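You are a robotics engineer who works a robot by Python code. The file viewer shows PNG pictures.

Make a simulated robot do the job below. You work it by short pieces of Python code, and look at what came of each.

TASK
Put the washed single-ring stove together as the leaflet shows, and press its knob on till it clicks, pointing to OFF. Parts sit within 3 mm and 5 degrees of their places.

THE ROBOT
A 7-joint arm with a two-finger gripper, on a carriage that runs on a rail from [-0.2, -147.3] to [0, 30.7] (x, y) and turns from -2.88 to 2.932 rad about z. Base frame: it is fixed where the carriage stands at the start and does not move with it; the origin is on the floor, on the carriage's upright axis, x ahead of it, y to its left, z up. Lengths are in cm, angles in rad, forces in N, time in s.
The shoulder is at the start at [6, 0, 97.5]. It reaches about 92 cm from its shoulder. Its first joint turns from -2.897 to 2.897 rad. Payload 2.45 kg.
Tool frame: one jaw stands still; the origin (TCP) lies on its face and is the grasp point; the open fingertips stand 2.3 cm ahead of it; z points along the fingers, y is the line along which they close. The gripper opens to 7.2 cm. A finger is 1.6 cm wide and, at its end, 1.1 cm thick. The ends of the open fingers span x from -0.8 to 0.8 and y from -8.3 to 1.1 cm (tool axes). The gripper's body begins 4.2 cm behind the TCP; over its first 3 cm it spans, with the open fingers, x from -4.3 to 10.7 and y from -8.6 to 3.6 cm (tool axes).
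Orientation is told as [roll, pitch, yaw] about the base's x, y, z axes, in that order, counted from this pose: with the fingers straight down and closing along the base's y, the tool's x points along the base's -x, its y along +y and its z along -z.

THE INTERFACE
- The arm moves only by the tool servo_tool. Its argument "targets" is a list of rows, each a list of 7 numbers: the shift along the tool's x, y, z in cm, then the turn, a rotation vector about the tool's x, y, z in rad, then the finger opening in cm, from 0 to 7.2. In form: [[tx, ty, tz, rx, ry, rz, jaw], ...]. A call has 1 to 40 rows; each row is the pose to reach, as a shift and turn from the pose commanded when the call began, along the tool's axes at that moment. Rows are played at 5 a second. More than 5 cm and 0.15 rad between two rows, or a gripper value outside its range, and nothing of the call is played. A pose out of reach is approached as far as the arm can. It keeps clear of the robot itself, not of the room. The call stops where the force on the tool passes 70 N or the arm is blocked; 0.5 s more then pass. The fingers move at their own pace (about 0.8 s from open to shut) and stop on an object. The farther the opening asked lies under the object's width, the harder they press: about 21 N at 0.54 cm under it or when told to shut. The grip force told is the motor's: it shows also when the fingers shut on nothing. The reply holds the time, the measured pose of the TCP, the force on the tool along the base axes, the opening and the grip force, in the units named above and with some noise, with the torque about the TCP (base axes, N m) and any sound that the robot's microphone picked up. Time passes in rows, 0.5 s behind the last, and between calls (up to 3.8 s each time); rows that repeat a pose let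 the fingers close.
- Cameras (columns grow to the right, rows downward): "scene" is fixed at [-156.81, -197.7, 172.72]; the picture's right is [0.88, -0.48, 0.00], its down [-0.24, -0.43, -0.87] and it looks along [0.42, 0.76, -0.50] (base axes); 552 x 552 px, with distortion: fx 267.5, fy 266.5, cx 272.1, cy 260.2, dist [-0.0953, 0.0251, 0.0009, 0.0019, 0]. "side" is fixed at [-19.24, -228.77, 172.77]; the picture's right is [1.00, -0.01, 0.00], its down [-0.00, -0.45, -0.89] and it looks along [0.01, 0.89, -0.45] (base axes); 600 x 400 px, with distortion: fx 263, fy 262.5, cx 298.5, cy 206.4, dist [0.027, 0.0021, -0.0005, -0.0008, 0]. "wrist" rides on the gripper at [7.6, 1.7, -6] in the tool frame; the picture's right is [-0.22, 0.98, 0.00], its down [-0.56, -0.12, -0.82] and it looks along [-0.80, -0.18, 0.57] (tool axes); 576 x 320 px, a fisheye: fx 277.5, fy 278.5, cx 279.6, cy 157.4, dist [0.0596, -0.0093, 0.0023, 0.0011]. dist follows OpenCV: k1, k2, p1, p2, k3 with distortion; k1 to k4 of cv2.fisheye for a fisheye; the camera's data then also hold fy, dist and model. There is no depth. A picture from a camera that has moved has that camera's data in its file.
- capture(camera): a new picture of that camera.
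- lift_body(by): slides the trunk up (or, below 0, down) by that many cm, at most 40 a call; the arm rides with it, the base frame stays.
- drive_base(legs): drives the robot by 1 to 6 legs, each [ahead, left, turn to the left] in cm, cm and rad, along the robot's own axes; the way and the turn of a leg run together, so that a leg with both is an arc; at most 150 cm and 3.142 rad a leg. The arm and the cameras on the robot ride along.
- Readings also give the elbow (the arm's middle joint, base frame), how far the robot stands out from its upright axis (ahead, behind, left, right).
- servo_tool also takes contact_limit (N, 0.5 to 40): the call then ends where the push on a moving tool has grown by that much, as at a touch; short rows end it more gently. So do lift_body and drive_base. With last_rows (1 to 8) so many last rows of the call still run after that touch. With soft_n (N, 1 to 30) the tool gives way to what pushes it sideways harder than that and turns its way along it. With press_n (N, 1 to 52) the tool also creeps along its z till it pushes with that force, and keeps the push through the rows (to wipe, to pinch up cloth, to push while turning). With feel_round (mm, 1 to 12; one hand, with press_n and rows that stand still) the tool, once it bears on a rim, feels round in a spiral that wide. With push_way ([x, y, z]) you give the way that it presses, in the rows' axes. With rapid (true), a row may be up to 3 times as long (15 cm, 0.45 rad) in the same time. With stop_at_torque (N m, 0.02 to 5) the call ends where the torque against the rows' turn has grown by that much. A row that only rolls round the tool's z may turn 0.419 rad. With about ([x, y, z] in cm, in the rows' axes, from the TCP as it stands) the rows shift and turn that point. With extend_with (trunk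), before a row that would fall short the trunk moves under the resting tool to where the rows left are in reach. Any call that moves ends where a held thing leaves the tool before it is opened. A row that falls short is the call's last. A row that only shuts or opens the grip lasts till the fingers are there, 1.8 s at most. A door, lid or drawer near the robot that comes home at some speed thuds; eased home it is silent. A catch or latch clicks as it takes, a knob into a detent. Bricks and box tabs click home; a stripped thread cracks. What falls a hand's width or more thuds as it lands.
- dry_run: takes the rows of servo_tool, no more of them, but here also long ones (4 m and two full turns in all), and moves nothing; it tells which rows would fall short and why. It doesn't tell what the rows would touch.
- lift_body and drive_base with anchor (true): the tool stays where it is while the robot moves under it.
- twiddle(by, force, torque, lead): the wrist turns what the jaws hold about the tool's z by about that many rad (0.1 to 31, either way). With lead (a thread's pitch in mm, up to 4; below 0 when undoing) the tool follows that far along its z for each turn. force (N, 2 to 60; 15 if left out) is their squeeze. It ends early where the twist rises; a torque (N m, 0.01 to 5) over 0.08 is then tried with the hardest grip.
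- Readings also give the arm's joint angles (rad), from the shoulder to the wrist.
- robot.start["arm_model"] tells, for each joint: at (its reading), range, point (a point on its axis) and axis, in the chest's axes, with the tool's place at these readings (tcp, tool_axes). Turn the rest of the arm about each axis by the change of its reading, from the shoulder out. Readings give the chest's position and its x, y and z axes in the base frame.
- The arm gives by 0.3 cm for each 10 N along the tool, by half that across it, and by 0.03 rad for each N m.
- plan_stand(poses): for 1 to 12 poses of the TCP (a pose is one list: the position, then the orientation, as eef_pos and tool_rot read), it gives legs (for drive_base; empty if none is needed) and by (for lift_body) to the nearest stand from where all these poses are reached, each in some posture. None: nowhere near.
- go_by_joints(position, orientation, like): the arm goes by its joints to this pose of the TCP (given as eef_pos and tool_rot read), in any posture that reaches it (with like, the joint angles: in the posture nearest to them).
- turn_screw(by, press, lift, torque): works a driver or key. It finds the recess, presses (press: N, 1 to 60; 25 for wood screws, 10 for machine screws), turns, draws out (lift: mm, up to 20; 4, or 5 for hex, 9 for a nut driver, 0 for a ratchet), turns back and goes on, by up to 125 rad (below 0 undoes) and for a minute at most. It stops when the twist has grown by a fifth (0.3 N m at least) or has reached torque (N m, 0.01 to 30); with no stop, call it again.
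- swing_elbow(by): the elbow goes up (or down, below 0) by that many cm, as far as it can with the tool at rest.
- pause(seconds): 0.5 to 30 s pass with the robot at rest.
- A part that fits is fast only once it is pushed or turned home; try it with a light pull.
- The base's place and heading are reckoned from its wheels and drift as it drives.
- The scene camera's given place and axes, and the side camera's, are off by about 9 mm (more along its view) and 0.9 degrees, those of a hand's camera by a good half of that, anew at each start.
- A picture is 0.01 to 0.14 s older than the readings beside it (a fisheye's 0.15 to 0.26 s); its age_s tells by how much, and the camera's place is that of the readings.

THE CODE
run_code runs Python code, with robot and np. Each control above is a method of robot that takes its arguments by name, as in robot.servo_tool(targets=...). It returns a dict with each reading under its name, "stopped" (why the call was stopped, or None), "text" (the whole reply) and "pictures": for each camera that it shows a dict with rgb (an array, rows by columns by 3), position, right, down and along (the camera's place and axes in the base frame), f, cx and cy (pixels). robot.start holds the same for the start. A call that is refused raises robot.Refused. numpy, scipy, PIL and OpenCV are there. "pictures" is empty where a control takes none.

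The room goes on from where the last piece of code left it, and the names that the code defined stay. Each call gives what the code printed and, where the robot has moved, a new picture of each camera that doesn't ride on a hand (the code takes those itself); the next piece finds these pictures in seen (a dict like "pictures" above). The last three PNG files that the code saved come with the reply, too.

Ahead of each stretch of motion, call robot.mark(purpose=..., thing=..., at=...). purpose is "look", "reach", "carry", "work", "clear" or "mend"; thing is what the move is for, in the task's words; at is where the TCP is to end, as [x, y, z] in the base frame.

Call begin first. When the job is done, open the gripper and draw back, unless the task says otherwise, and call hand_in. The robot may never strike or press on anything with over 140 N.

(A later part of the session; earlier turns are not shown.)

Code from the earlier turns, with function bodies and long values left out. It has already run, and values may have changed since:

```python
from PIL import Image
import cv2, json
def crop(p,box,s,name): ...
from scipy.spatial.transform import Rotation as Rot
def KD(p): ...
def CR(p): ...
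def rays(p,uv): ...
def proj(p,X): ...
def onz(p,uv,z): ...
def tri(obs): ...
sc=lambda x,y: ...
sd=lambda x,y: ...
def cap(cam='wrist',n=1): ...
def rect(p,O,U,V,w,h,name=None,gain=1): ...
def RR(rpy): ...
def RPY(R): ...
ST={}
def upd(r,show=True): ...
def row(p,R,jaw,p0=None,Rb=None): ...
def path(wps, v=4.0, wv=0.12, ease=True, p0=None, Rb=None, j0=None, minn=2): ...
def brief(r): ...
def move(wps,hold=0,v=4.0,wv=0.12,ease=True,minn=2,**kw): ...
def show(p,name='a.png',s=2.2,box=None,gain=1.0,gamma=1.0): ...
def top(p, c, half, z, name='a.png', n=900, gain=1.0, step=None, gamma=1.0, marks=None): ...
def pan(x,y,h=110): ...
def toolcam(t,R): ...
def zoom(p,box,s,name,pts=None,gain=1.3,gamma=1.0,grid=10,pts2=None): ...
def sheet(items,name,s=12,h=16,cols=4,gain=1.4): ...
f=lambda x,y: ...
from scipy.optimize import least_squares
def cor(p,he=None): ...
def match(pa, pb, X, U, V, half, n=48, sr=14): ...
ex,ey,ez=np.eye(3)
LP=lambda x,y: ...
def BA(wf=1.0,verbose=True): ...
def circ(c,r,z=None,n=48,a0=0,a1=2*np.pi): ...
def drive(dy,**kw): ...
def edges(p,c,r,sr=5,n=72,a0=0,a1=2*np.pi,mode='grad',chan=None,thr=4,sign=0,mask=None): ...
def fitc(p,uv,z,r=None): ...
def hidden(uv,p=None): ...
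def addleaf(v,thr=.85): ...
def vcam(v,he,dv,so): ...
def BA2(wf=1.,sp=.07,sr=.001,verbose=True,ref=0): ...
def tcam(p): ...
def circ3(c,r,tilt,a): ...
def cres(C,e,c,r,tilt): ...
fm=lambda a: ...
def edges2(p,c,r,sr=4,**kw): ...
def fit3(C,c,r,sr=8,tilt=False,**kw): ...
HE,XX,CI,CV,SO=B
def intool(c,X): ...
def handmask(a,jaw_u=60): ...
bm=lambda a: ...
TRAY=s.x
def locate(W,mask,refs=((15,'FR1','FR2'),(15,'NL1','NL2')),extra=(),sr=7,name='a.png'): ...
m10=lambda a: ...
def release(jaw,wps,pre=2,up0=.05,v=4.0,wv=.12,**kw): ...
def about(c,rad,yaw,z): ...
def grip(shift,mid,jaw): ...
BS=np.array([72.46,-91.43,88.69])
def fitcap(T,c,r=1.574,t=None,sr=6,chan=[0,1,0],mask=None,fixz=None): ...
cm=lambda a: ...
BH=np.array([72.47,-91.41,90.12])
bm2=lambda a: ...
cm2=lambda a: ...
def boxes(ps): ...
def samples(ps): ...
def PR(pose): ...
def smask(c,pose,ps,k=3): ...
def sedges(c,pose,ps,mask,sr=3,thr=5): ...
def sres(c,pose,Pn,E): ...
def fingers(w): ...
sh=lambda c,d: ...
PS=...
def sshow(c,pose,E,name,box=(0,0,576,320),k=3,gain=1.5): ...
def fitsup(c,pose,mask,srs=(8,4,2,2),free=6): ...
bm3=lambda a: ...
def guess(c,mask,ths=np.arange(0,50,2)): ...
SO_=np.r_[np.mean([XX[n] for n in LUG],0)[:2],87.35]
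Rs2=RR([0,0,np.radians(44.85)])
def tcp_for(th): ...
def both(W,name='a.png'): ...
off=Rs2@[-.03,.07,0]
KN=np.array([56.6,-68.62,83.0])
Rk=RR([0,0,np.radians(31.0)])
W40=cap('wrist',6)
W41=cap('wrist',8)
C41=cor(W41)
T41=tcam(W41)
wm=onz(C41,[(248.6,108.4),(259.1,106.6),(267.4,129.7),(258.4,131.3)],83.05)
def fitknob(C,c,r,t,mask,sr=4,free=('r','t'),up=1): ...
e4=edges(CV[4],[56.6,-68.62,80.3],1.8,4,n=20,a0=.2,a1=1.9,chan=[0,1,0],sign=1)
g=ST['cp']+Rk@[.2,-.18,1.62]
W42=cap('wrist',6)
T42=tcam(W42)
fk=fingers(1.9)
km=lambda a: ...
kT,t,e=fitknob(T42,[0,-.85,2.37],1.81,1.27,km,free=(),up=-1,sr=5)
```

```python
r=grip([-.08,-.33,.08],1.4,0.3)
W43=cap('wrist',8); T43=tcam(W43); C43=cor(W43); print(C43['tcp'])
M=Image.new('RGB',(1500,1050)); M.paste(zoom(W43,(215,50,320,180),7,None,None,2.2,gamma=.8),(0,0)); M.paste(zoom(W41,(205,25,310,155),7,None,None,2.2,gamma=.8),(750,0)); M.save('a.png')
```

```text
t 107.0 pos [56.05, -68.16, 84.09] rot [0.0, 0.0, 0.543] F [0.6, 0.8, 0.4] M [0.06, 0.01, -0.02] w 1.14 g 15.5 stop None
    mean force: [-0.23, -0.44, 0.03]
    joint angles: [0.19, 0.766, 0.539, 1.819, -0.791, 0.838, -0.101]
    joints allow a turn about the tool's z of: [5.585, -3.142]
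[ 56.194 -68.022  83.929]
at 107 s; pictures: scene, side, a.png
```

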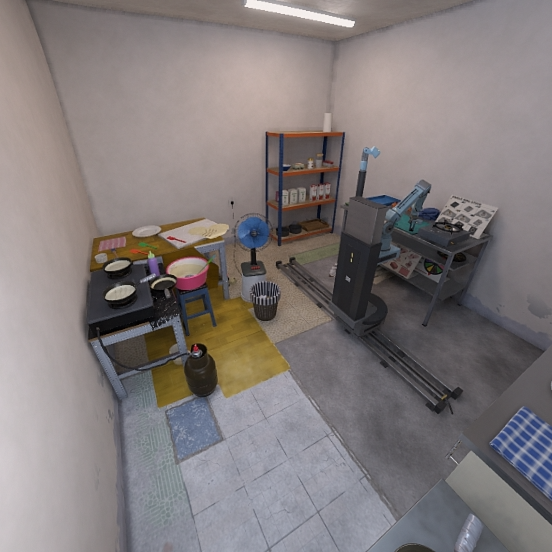

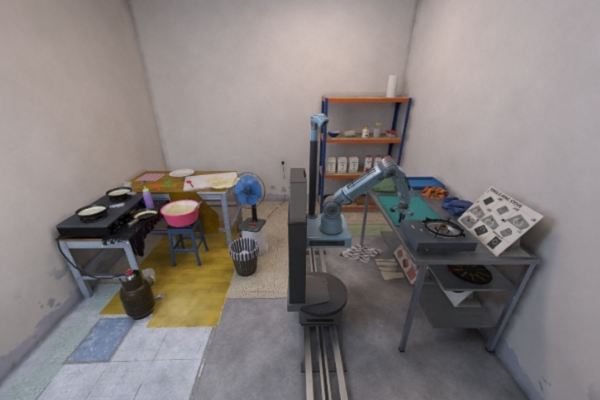

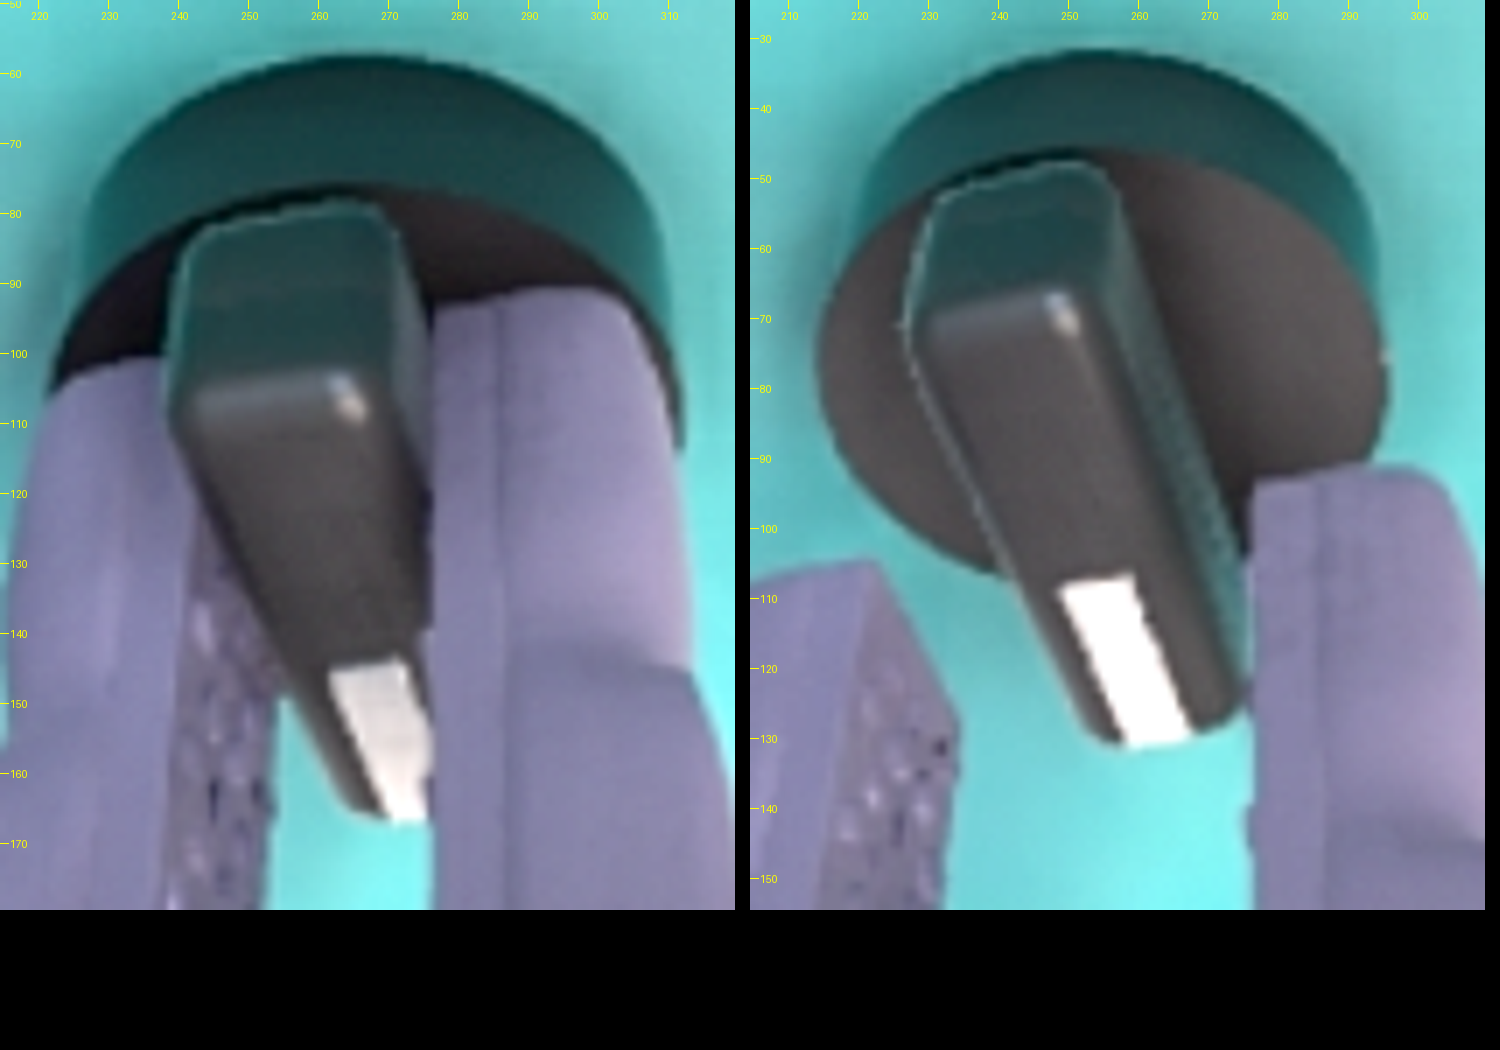

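```python
def kedges(T,c,r=1.81,t=1.27,mask=None,sr=3):
    c=np.array(c,float); a=np.arctan2(*(T['position']-c)[[1,0]])
    eb=edges(T,c+[0,0,t],r,sr,n=30,a0=a-1.3,a1=a+1.4,chan=[0,1,0],sign=1,mask=mask)
    bar=cv2.convexHull(proj(T,[c+[x,y,z] for x in (-1.8,1.8) for y in (-.6,.6) for z in (0,-1.45)]).astype(np.float32))
    et=edges(T,c,r,sr,n=72,chan=[-.6,1,0],sign=1,thr=2,mask=lambda a:mask(a) or cv2.pointPolygonTest(bar,(float(a[0]),float(a[1])),True)>-4)
    return eb,et
KD_=[(T41,[.24,-1.055,3.99],fingers(2.07),[(248.6,108.4),(259.1,106.6),(267.4,129.7),(258.4,131.3)]),
     (T42,[-.05,-.87,2.3],fingers(2.07),[(252.4,143.0),(263.5,141.6),(273.0,163.6),(263.0,164.8)]),
     (T43,[0,-.55,2.27],fingers(1.14),[(261.3,145.0),(272.2,143.6),None,(270.5,167.0)])]
KE=[kedges(T,c,mask=m) for T,c,m,_ in KD_]
def kres(x):
    r_,t,hb,m0,m1,hw=x[:6]; out=[[(r_-1.81)/.01]]
    for i,((T,c,m,W_),(eb,et)) in enumerate(zip(KD_,KE)):
        c=x[6+4*i:9+4*i]; Rz=Rot.from_rotvec([0,0,x[9+4*i]]).as_matrix()
        out+=[cres(T,eb,c+[0,0,t],r_,[0,0])/.4,cres(T,et,c,r_,[0,0])/.4]
        for q,uv in zip([(-m0,-hw),(-m0,hw),(-m1,hw),(-m1,-hw)],W_):
            if uv: out.append((proj(T,c+Rz@[q[0],q[1],-hb])[0]-uv)/.3)
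    out.append([(t+hb-2.73)/.05]); return np.concatenate(out)
s=least_squares(kres,np.r_[1.81,1.27,1.45,.2,1.7,.22,np.concatenate([[*k[1],0] for k in KD_])],loss='soft_l1'); print(s.x[:6],s.x[6:].reshape(3,4),s.cost,[(len(a),len(b)) for a,b in KE])
kT=s.x[14:17]; KM=s.x[:6]
```

```text
[1.812 1.14  1.542 0.133 1.629 0.213] [[ 0.352 -1.023  3.896  0.007]
 [ 0.089 -0.822  2.247  0.006]
 [ 0.136 -0.478  2.059  0.009]] 25.99606663655888 [(30, 30), (27, 9), (28, 9)]
at 107 s; pictures: none, as the robot has not moved
```

```python
kT=np.array([-.22,-.585,2.43]); SP=np.array([56.13,-91.40,88.55]); Ro=RR([0,0,np.radians(-.18)])
h=SP-Ro@[kT[0],kT[1],0]; h[2]=96.3
robot.mark(purpose='carry',thing='knob',at=[h[0],h[1],92.2])
p0=ST['cp']
r=move([(p0+[0,0,6],Rk,0),(p0+[0,-6,11.5],RR([0,0,.4]),0),(h+[0,3,.7],Ro,0),(h,Ro,0)],v=3)
W44=cap('wrist',8); T44=tcam(W44); C44=cor(W44)
SUPF=np.array([72.41,-91.43,87.37,0,0,np.radians(44.78)])
def loc2(W,name='a.png'):
    C=cor(W); m=cv2.dilate(smask(C,SUPF,PS,1),np.ones((11,11),np.uint8)); T=tcam(W); fk=fingers(1.14)
    cv2.fillConvexPoly(m,cv2.convexHull(proj(C,np.vstack([circ(BS,3.3),circ(BS-[0,0,1.4],3.3),circ(BH,2.9),circ(BH+[0,0,.9],1.9)])).astype(np.int32)),1)
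    cv2.fillConvexPoly(m,cv2.convexHull(proj(T,np.vstack([circ(kT,2.1),circ(kT+[0,0,1.3],2.1)])).astype(np.int32)),1)
    mk=lambda a: fk(a) or not(0<=a[0]<576 and 0<=a[1]<320) or m[int(a[1]),int(a[0])]>0
    return locate(W,mk,refs=(),name=name,sr=4)
L44=loc2(W44); print(intool(L44,SP)-kT)
zoom(W44,(200,0,340,180),6,'b.png',proj(L44,[SP,SP-[0,0,1.15]]),1.8);
```

```text
t 110.1 pos [55.79, -90.68, 96.47] rot [-0.001, 0.003, -0.006] F [-0.3, -0.6, -0.5] M [0.01, 0.02, 0.0] w 1.14 g 15.3 stop None
    joint angles: [0.586, 0.564, 0.475, 1.686, -0.613, 1.136, -0.309]
    joints allow a turn about the tool's z of: [5.585, -2.967]
loc [ 0.035  0.01  -0.166] [0.005 0.552 0.018] cost 1.6 [1, 22] 0 sd [0.149 0.044 0.11 ] tcp [ 55.995 -90.703  96.154] cmd [ 55.912 -90.814  96.3  ]
[ 0.06  -0.092  5.171]
at 110 s; pictures: scene, side, a.png, b.png
```

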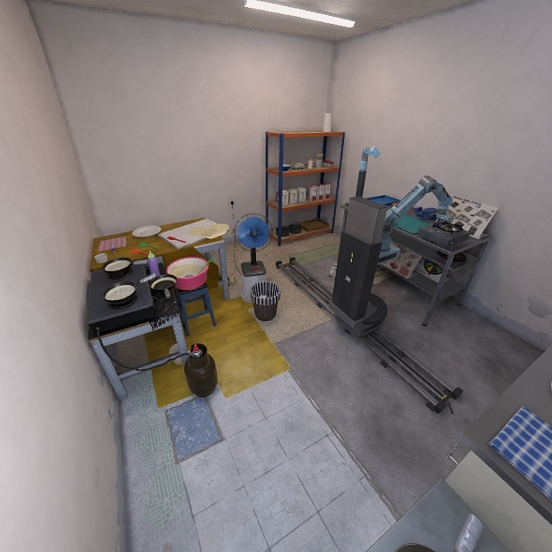

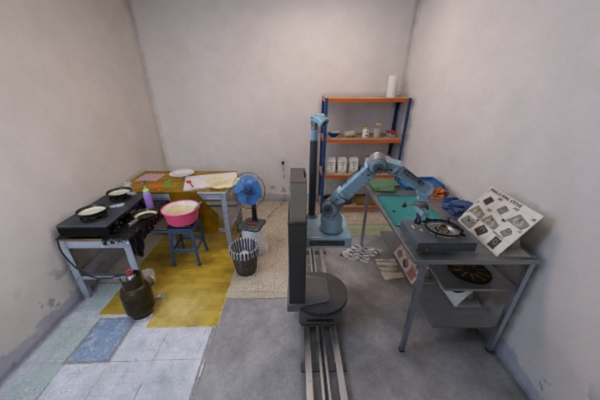

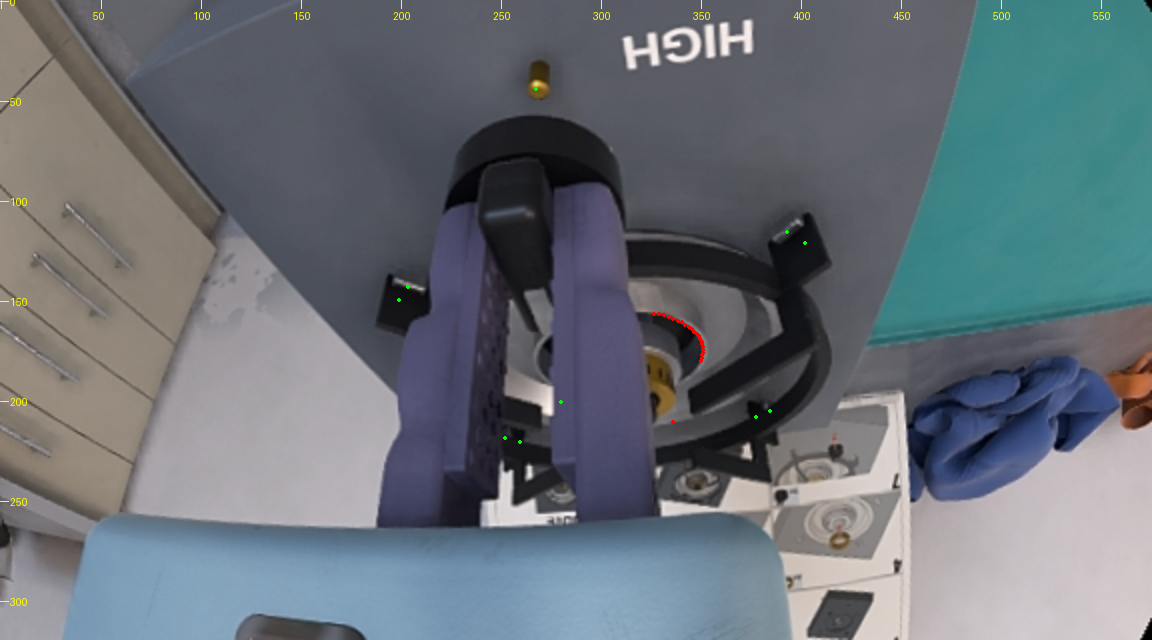

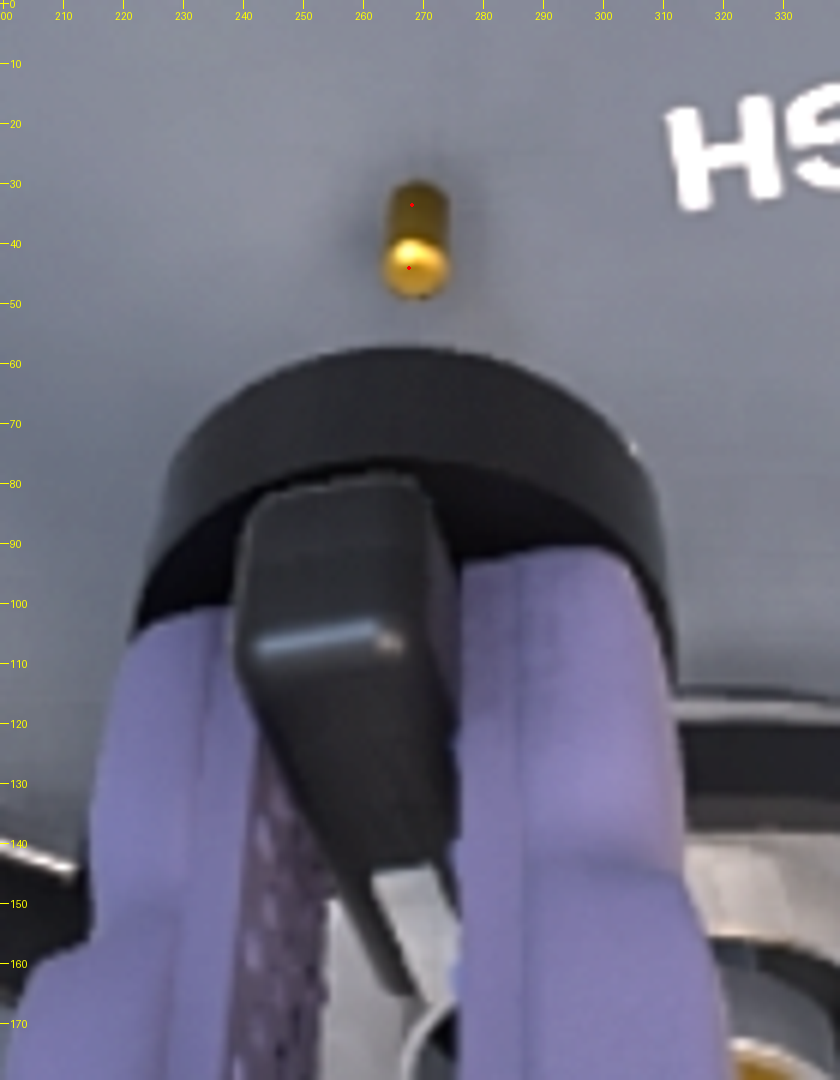

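```python
HG=[onz(CV[10],uv,87.42)[0] for uv in (f(197,30),f(222,92))]
def loc3(W,ref,pts=(),sup=None,name='a.png'):
    c0=cor(W); c=c0; x=np.zeros(6); T=tcam(W); fk=fingers(1.14); m=np.zeros((320,576),np.uint8)
    cv2.fillConvexPoly(m,cv2.convexHull(proj(T,np.vstack([circ(kT,2.1),circ(kT+[0,0,1.3],2.1)])).astype(np.int32)),1)
    mk=lambda a: fk(a) or not(0<=a[0]<576 and 0<=a[1]<320) or m[int(a[1]),int(a[0])]>0
    def cam(x):
        q=dict(c0); C=Rot.from_rotvec(x[3:]).as_matrix()@CR(c0); q.update(position=c0['position']+x[:3],right=C[:,0],down=C[:,1],along=C[:,2]); return q
    Pn=samples(PS)[0]
    for sr in (4,2):
        E=sedges(c,sup,PS,mk,sr); Pm=list(pts)
        for X in HG:
            if mk(proj(c,X+[0,-.8,0])[0]): continue
            mm=match(ref,c,X,ex,ey,.95)
            if mm and mm[2]>.8: Pm.append((X,mm[1]))
        res=lambda x:np.concatenate([sres(cam(x),sup,Pn,E)/(.3*np.sqrt(len(E)/12))]+[(proj(cam(x),X)[0]-uv)/.3 for X,uv in Pm]+[x[:3]/.2,x[3:]/.0015])
        s=least_squares(res,x,loss='soft_l1',x_scale='jac'); x=s.x; c=cam(x)
    print('loc',x[:3],x[3:]*1e3,'cost %.1f'%s.cost,len(E),[(proj(c,X)[0]-uv).round(1).tolist() for X,uv in Pm],'tcp',c0['tcp']+x[:3],'cmd',ST['cp'])
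    if name: zoom(W,(0,0,576,320),2,name,np.vstack([E[:,1:3]]+[np.array(uv)[None] for _,uv in Pm]),1.4,grid=50)
    return c,mk
L44,mk=loc3(W44,CV[10],[(SP,np.array([268.7,44.2]))],SUPF,None); print(intool(L44,SP)-kT)
SP2=onz(L44,(268.7,44.2),SP[2])[0]; SUP2,_=fitsup(L44,SUPF,mk,(2,2)); print(SP2)
g=SP2-Ro@[kT[0],kT[1],0]; g[2]=92.6
r=move([(g,Ro,0)],v=1.0,contact_limit=4)
W45=cap('wrist',8); L45,_=loc3(W45,L44,(),SUP2); print('spindle-knob',intool(L45,SP2)-kT)
```

```text
loc [ 0.017 -0.025 -0.184] [-0.282  1.252  0.705] cost 12.3 170 [[-0.4, 0.4], [0.3, 0.2], [0.1, 0.1]] tcp [ 55.977 -90.738  96.136] cmd [ 55.912 -90.814  96.3  ]
[ 0.034 -0.059  5.148]
sup [ 72.463 -91.424  87.349] tilt/yaw deg [ 0.001  0.004 44.719] res 0.11 169
[ 56.11  -91.372  88.55 ]
t 112.1 pos [55.81, -90.65, 92.64] rot [0.003, -0.003, -0.003] F [0.8, 0.8, 0.1] M [0.0, 0.0, -0.02] w 1.14 g 15.6 stop None
    joint angles: [0.595, 0.614, 0.482, 1.737, -0.623, 1.025, -0.237]
    joints allow a turn about the tool's z of: [5.585, -2.967]
loc [ 0.068 -0.077  0.026] [-0.838 -0.291  1.418] cost 4.8 94 [[-0.1, -0.0], [-0.1, 0.0]] tcp [ 55.913 -90.729  92.513] cmd [ 55.892 -90.786  92.6  ]
spindle-knob [ 0.035 -0.079  1.534]
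at 112 s; pictures: scene, side, a.png
```

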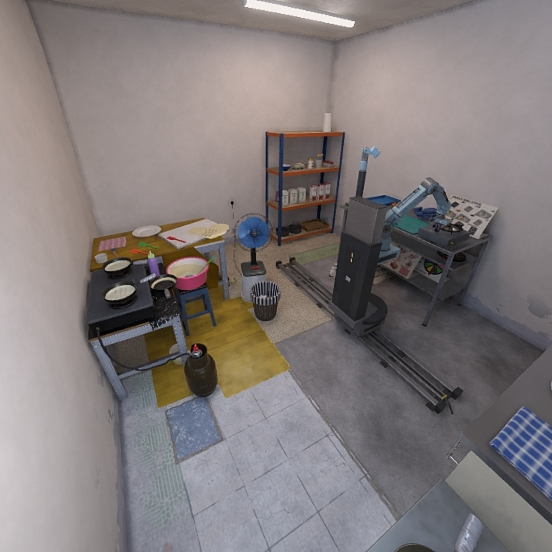

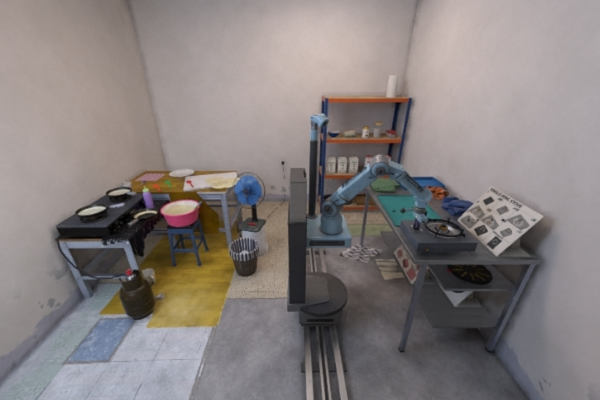

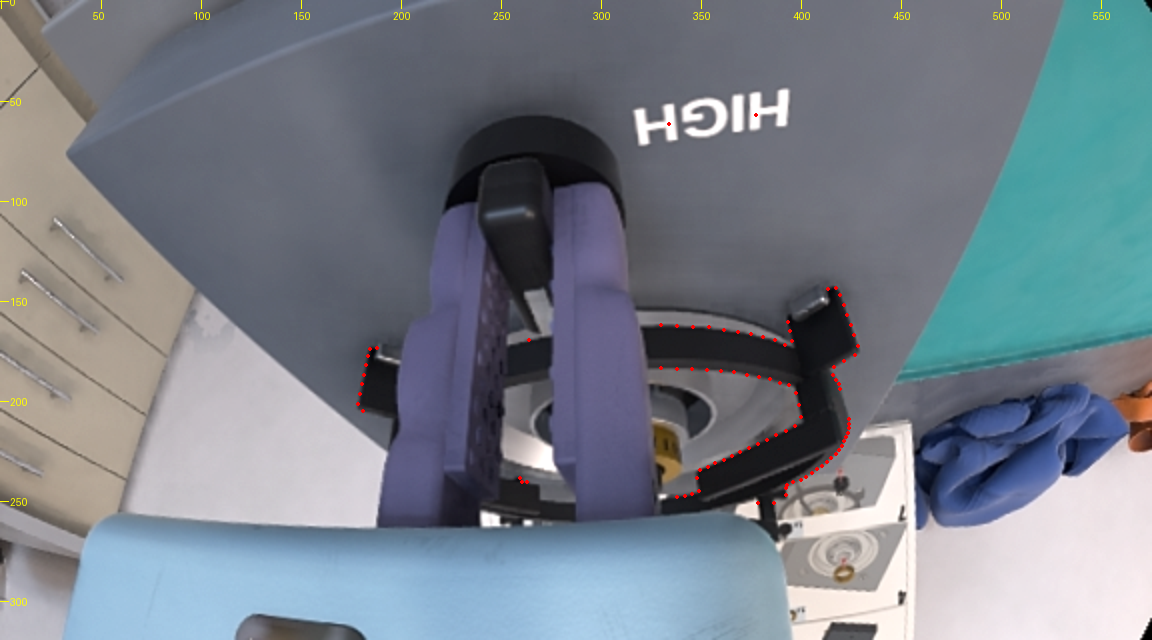

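```python
g=ST['cp']+Ro@[.02,-.05,.15]; g2=g.copy(); g2[2]=90.9
robot.mark(purpose='work',thing='knob',at=[g[0],g[1],91.1])
r=move([(g,Ro,0),(g2,Ro,0)],v=.18,ease=False,contact_limit=5)
W46=cap('wrist',8); L46,_=loc3(W46,L44,(),SUP2); print('spindle-knob',intool(L46,SP2)-kT)
```

```text
t 113.3 pos [55.68, -90.74, 92.42] rot [0.003, -0.003, -0.003] F [-0.3, -0.4, 0.7] M [-0.02, 0.03, 0.01] w 1.14 g 16.2 stop stopped in row 3: the force on the tool changed by as much as was asked; the commanded pose now lies on the row's line, as far along as the tool got
    joint angles: [0.595, 0.616, 0.48, 1.74, -0.623, 1.019, -0.236]
    joints allow a turn about the tool's z of: [5.585, -3.142]
    stopped in row 3: the force on the tool changed by as much as was asked; the commanded pose now lies on the row's line, as far along as the tool got
loc [ 0.065 -0.015 -0.135] [-0.934 -0.539  1.529] cost 6.6 91 [[-0.1, 0.0], [-0.1, 0.1]] tcp [ 55.79  -90.789  92.21 ] cmd [ 55.68 -90.74  92.42]
spindle-knob [-0.092 -0.019  1.233]
at 113 s; pictures: scene, side, a.png
```

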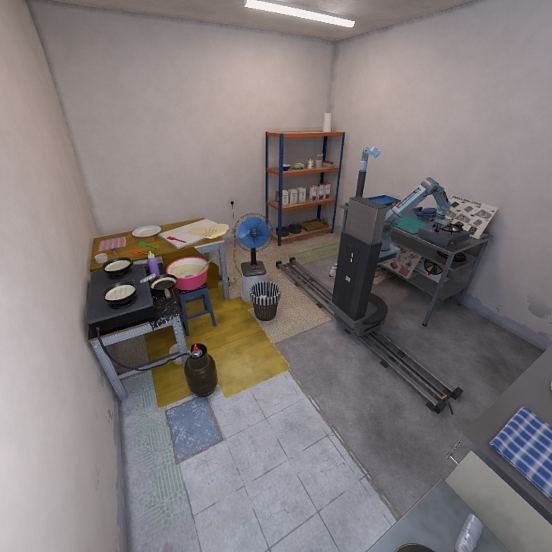

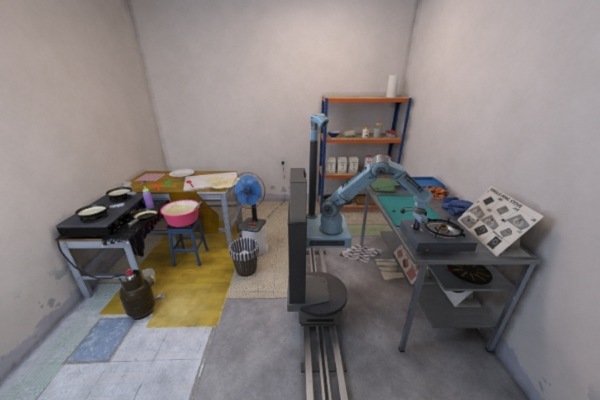

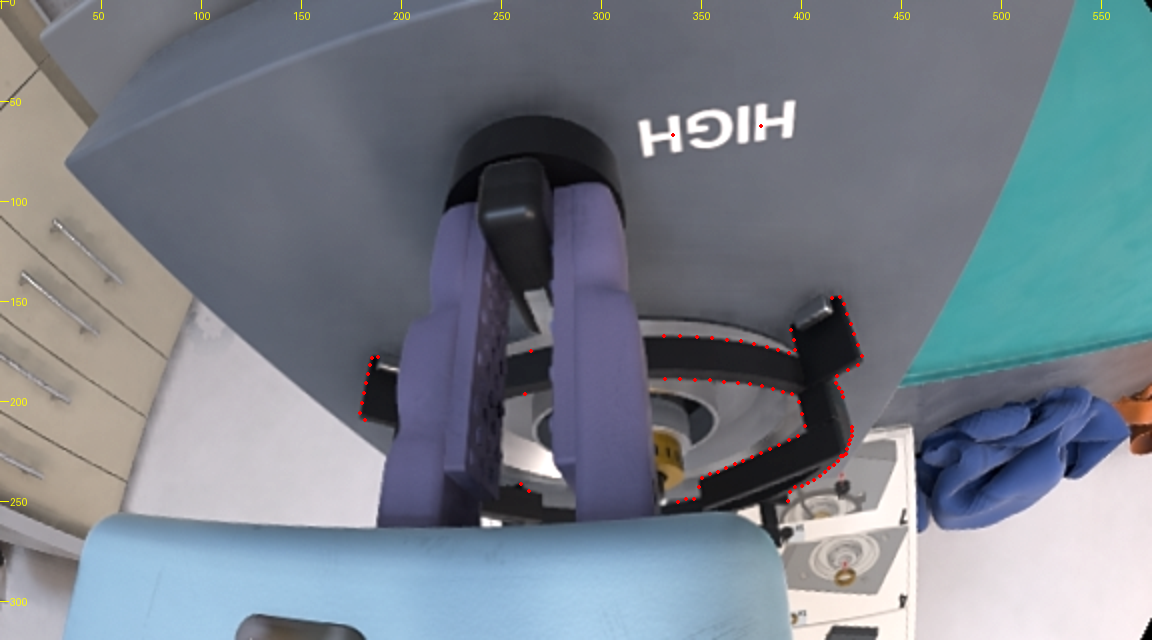

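```python
r=upd(robot.servo_tool(targets=[[0,0,0,0,0,0,0]]*10,press_n=25,feel_round=3),False); brief(r)
W47=cap('wrist',8); L47,_=loc3(W47,L44,(),SUP2); print('spindle-knob',intool(L47,SP2)-kT)
M=Image.new('RGB',(1500,950)); M.paste(zoom(W46,(215,50,320,180),7,None,None,2.2,gamma=.8),(0,0)); M.paste(zoom(W47,(215,50,320,180),7,None,None,2.2,gamma=.8),(750,0)); M.save('b.png')
```

```text
t 116.5 pos [55.81, -90.79, 91.24] rot [-0.001, -0.005, -0.004] F [-2.6, 0.8, 2.6] M [0.09, 0.06, -0.04] w 1.14 g 15.7 stop stopped in row 10: it sank and bears again, or is held from two sides; the commanded pose is now the measured one
    mean force: [0.46, -0.8, 8.67]
    joint angles: [0.581, 0.634, 0.464, 1.747, -0.627, 0.984, -0.213]
    joints allow a turn about the tool's z of: [5.585, -3.142]
    the tool went since the first touch: [0.17, -0.03, -1.17]
    heard: snap
    stopped in row 10: it sank and bears again, or is held from two sides; the commanded pose is now the measured one
loc [-0.01  -0.021 -0.091] [ 0.052 -0.46   0.491] cost 6.2 85 [[-0.0, 0.1], [-0.1, 0.2]] tcp [ 55.973 -90.803  91.013] cmd [ 55.68 -90.74  92.42]
spindle-knob [0.098 0.019 0.039]
at 116 s; pictures: scene, side, a.png, b.png
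```

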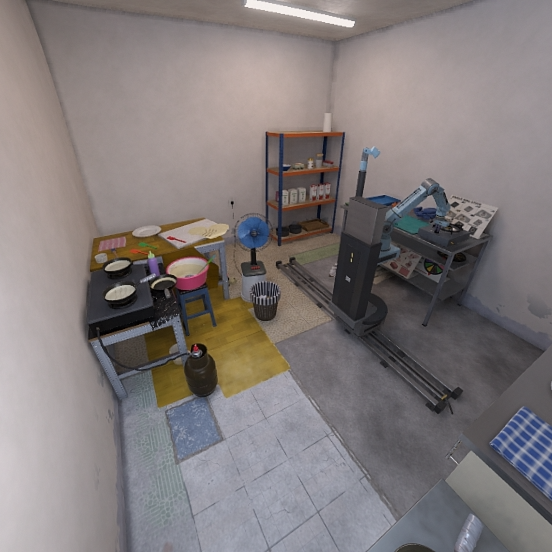

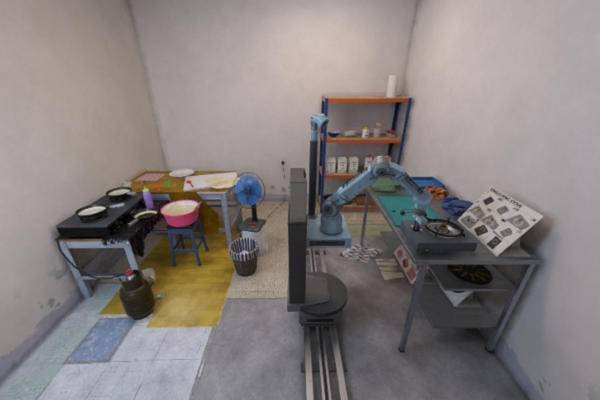

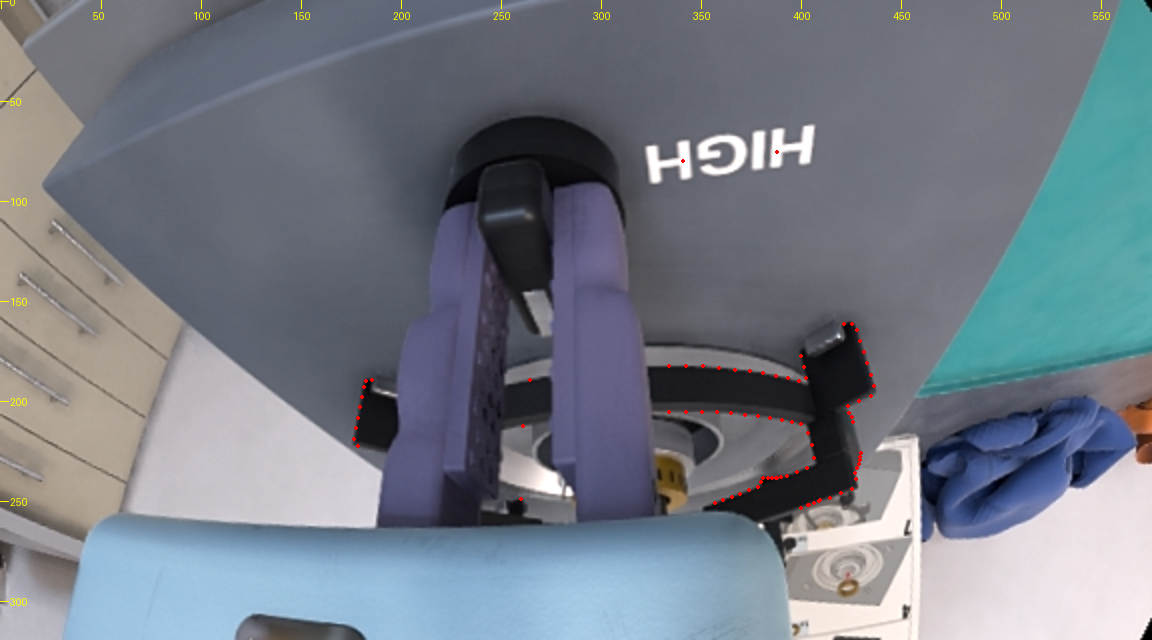

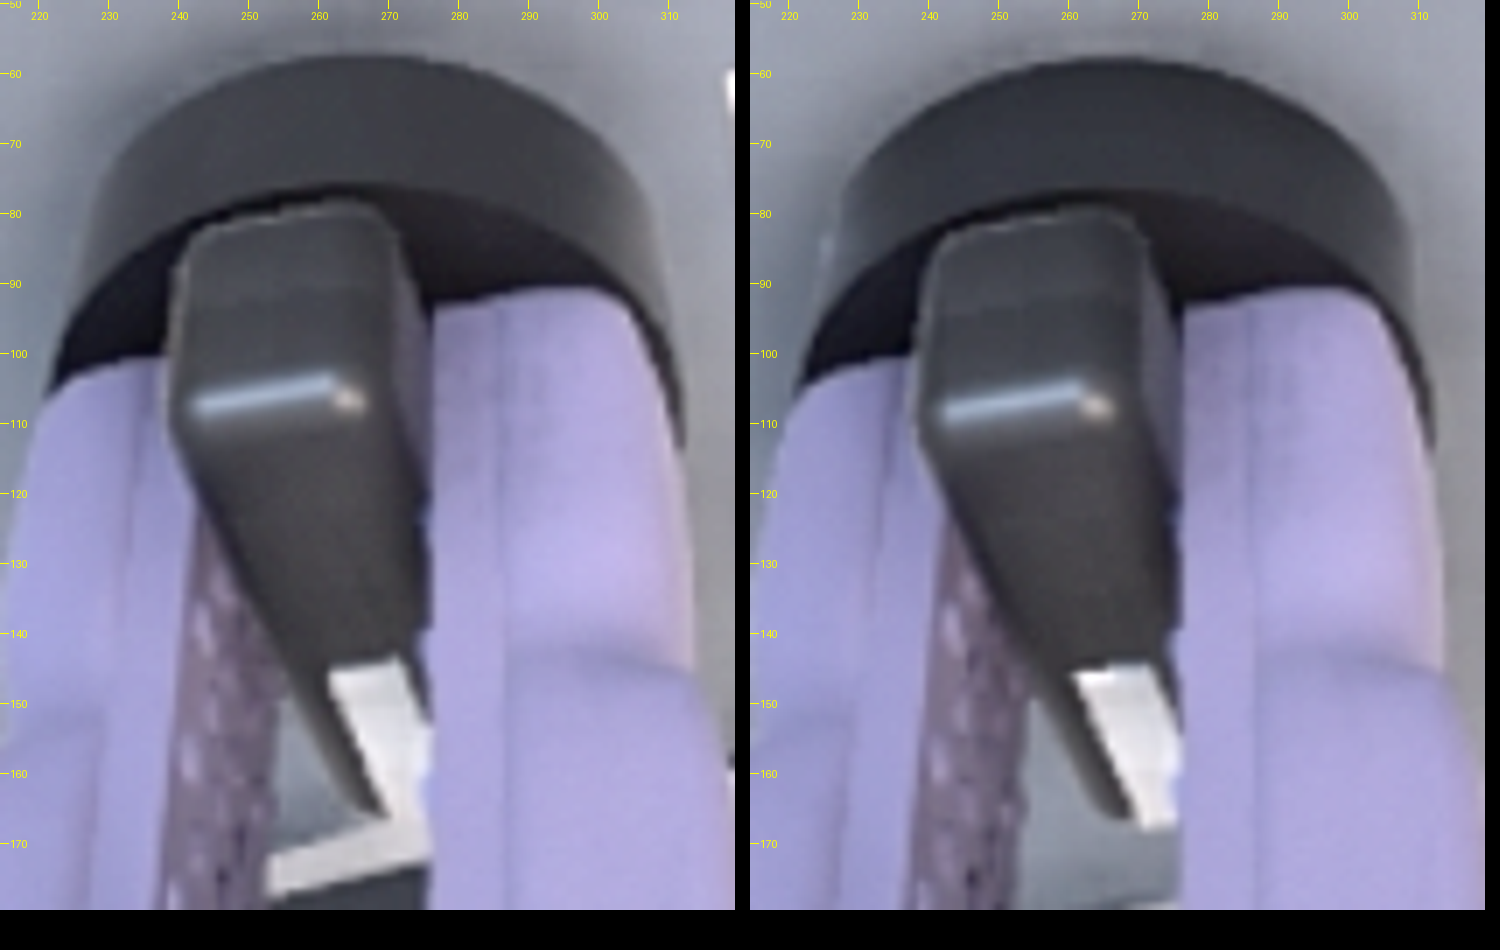

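```python
robot.mark(purpose='work',thing='knob',at=[55.8,-90.8,91.4])
r=upd(robot.servo_tool(targets=[[0.03,0,-.1,0,0,0,0],[0.03,0,-.2,0,0,0,0]]+[[0.03,0,-.28,0,0,0,0]]*3,contact_limit=9),False); brief(r)
W48=cap('wrist',8); L48,_=loc3(W48,L44,(),SUP2,None); print('spindle-knob',intool(L48,SP2)-kT)
```

```text
t 117.7 pos [55.81, -90.79, 91.24] rot [-0.001, -0.005, -0.004] F [0.6, -0.4, -6.9] M [0.09, 0.02, -0.07] w 1.14 g 16.1 stop None
    mean force: [-0.69, -0.28, -6.38]
    joint angles: [0.581, 0.632, 0.464, 1.749, -0.625, 0.983, -0.213]
    joints allow a turn about the tool's z of: [5.585, -3.142]
loc [-0.007 -0.029 -0.096] [ 0.22  -0.41   0.317] cost 6.4 84 [[-0.0, 0.1], [-0.1, 0.2]] tcp [ 55.978 -90.807  91.009] cmd [ 55.68 -90.74  92.42]
spindle-knob [0.102 0.023 0.034]
at 118 s; pictures: scene, side
```

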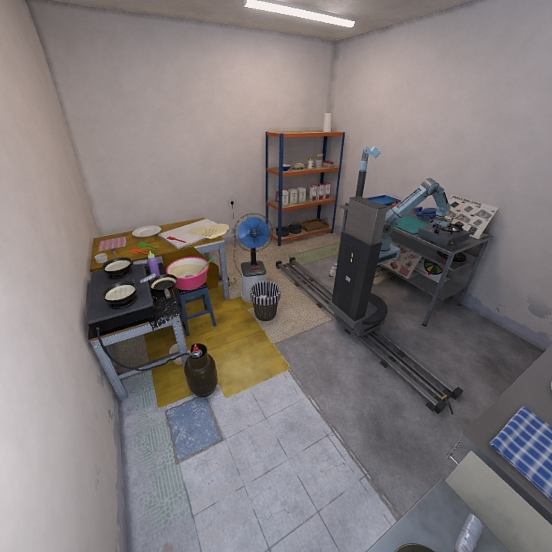

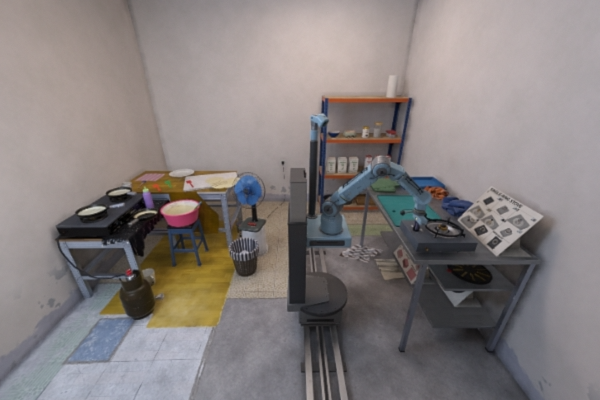

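```python
ST['cp']=np.array([55.85,-90.79,91.4]); ST['cR']=ST['R'].copy(); ST['jaw']=0
robot.mark(purpose='clear',thing='knob',at=[48,-102,102])
r=release(2.4,[(ST['cp']+[0,.25,3.5],Ro,3.5),([48,-102,102],Ro,7.2)],up0=-.15,v=3)
W49=cap('wrist',10); C49=cor(W49); show(W49,'a.png',gain=1.3)
zoom(W49,(310,20,500,230),5,'b.png',None,1.7,grid=20);
```

```text
t 120.6 pos [48.03, -101.84, 102.19] rot [0.0, -0.003, -0.007] F [-0.6, 0.2, -0.5] M [-0.02, -0.01, 0.02] w 7.03 g 0.1 stop None
    joint angles: [0.867, 0.422, 0.463, 1.714, -0.552, 1.237, -0.675]
    joints allow a turn about the tool's z of: [5.934, -2.618]
at 121 s; pictures: scene, side, a.png, b.png
```

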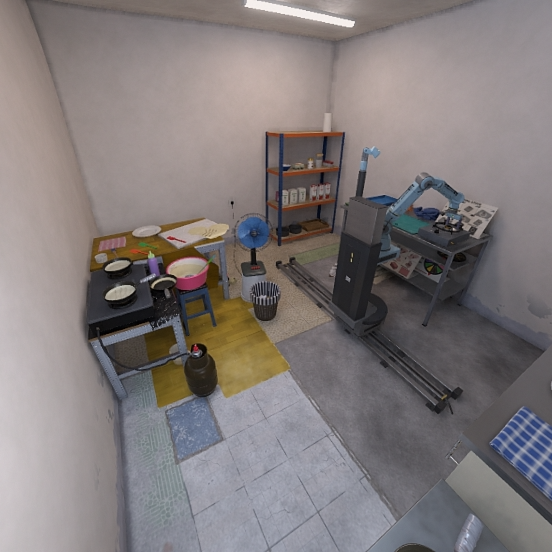

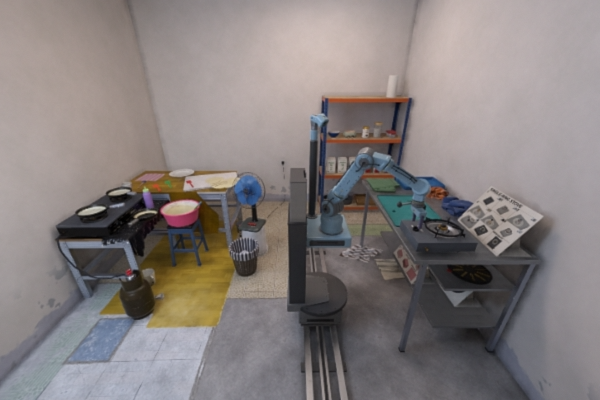

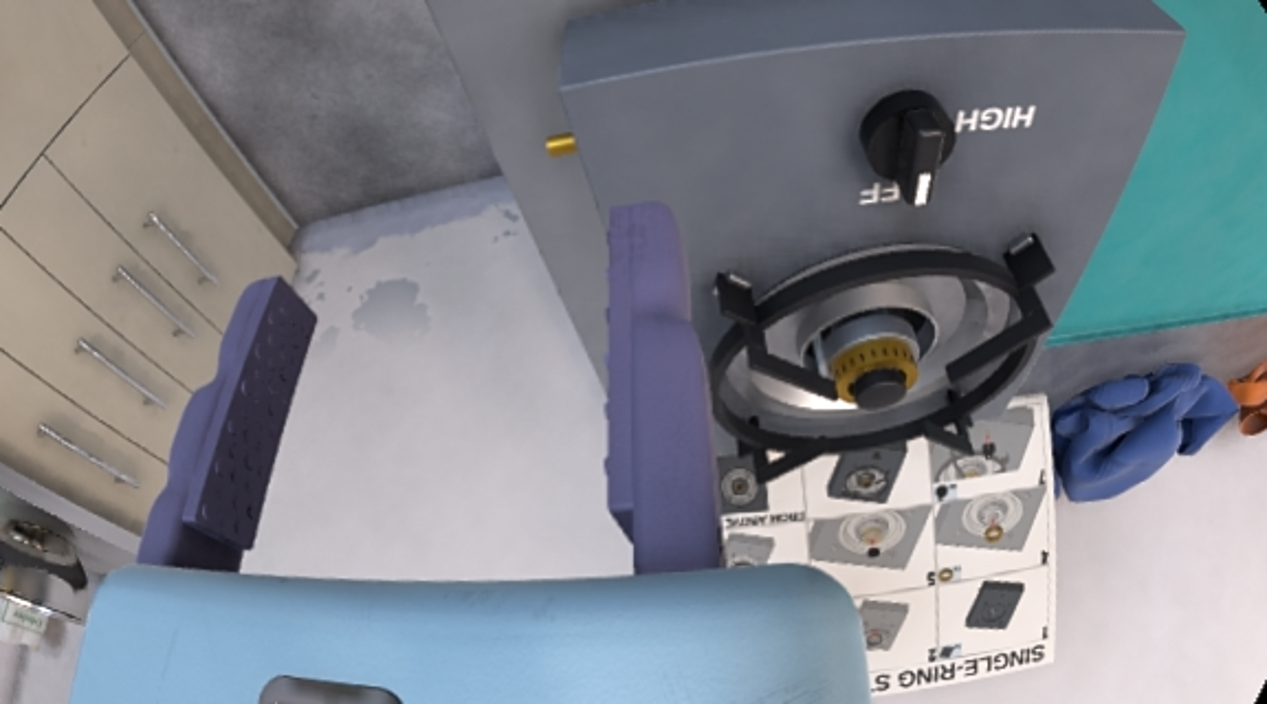

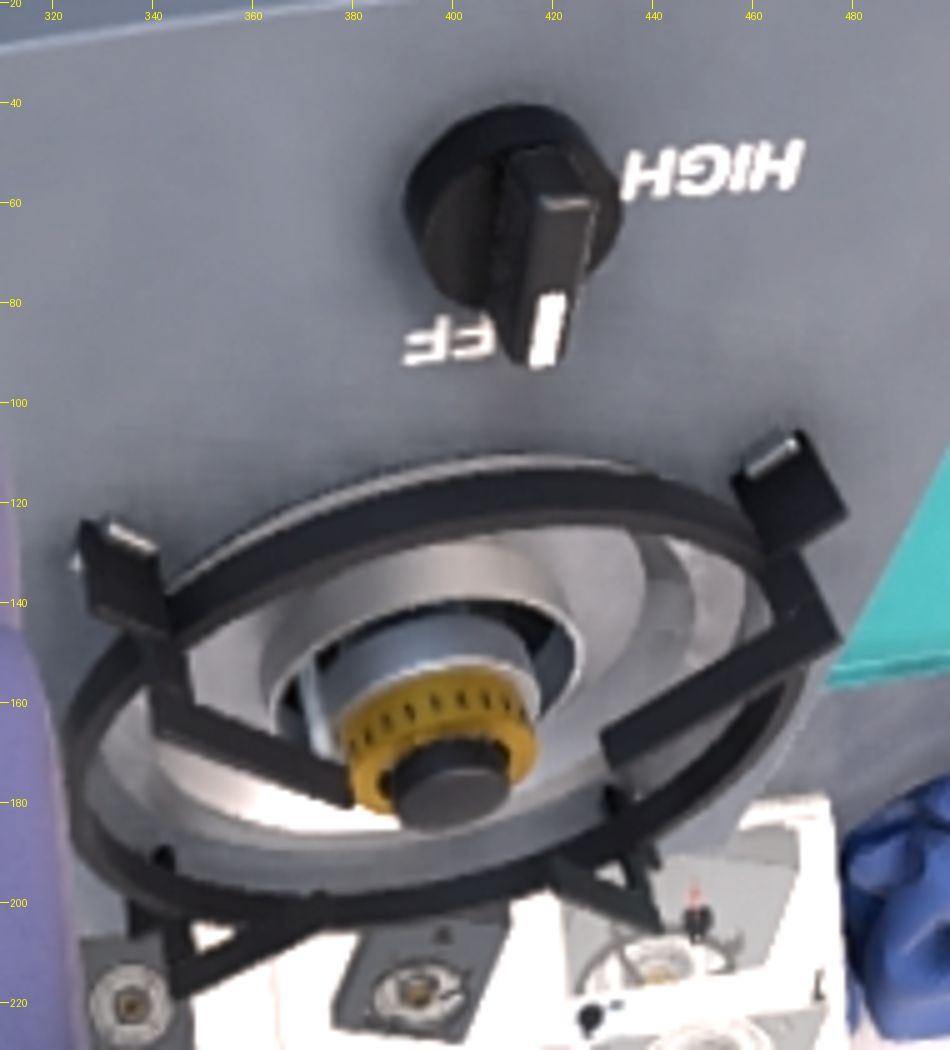

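```python
L49,_=loc3(W49,L44,(),SUP2,None)
wm=onz(L49,[(420.0,78.2),(417.6,92.6)],87.38+2.78); d=wm[1]-wm[0]; print(wm,'pointer deg',np.degrees(np.arctan2(d[1],d[0])))
d=XX['OFF']-XX['spin']; print('OFF deg',np.degrees(np.arctan2(d[1],d[0])))
fitsup(L49,SUP2,fingers(7.03),(2,2)); print('seats centre',SO_,'tray',TRAY[:3],'offset',np.linalg.norm(TRAY[:2]-SO_[:2]))
pts=np.vstack([circ(TRAY[:3],9.022,n=90),circ([*TRAY[:2],TRAY[3]],TRAY[4]),circ(BS,2.974),circ([72.515,-91.364,90.0],2.568),circ(BH+[0,0,.88],1.574,n=24),circ([*SP2[:2],87.38],1.9,n=30)])
zoom(W49,(310,20,500,230),5,'a.png',proj(L49,pts),1.7,grid=20);
```

```text
loc [0.099 0.193 0.014] [ 0.317  0.102 -0.357] cost 8.3 302 [[0.0, 0.1], [0.1, 0.1]] tcp [  48.143 -101.762  102.051] cmd [  48. -102.  102.]
[[ 56.332 -91.359  90.16 ]
 [ 58.018 -91.336  90.16 ]] pointer deg 0.7981317453508794
OFF deg -1.2203100965912321
sup [ 72.457 -91.414  87.358] tilt/yaw deg [ 0.053  0.032 44.744] res 0.11 302
seats centre [ 72.428 -91.432  87.35 ] tray [ 72.263 -91.335  87.538] offset 0.19169154640182948
at 121 s; pictures: a.png
```

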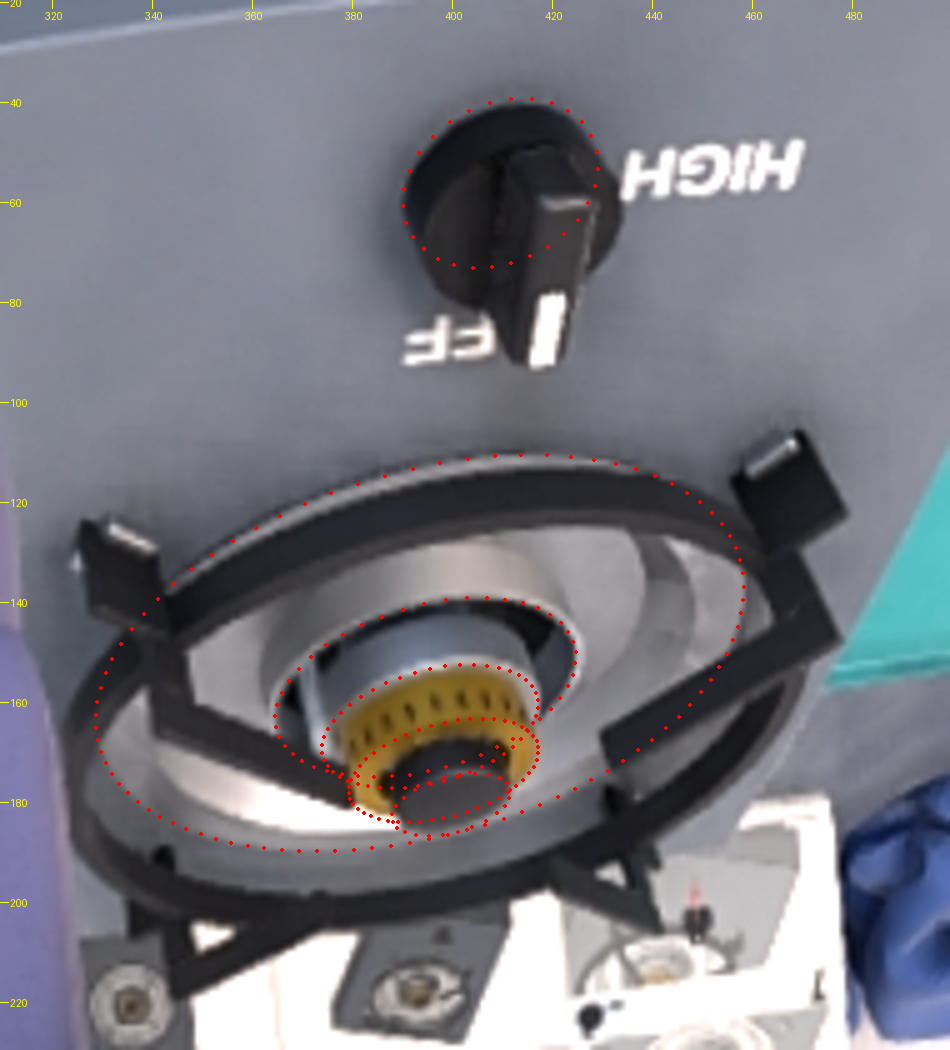

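Request:
hand_in()

```text
Handed in.
```

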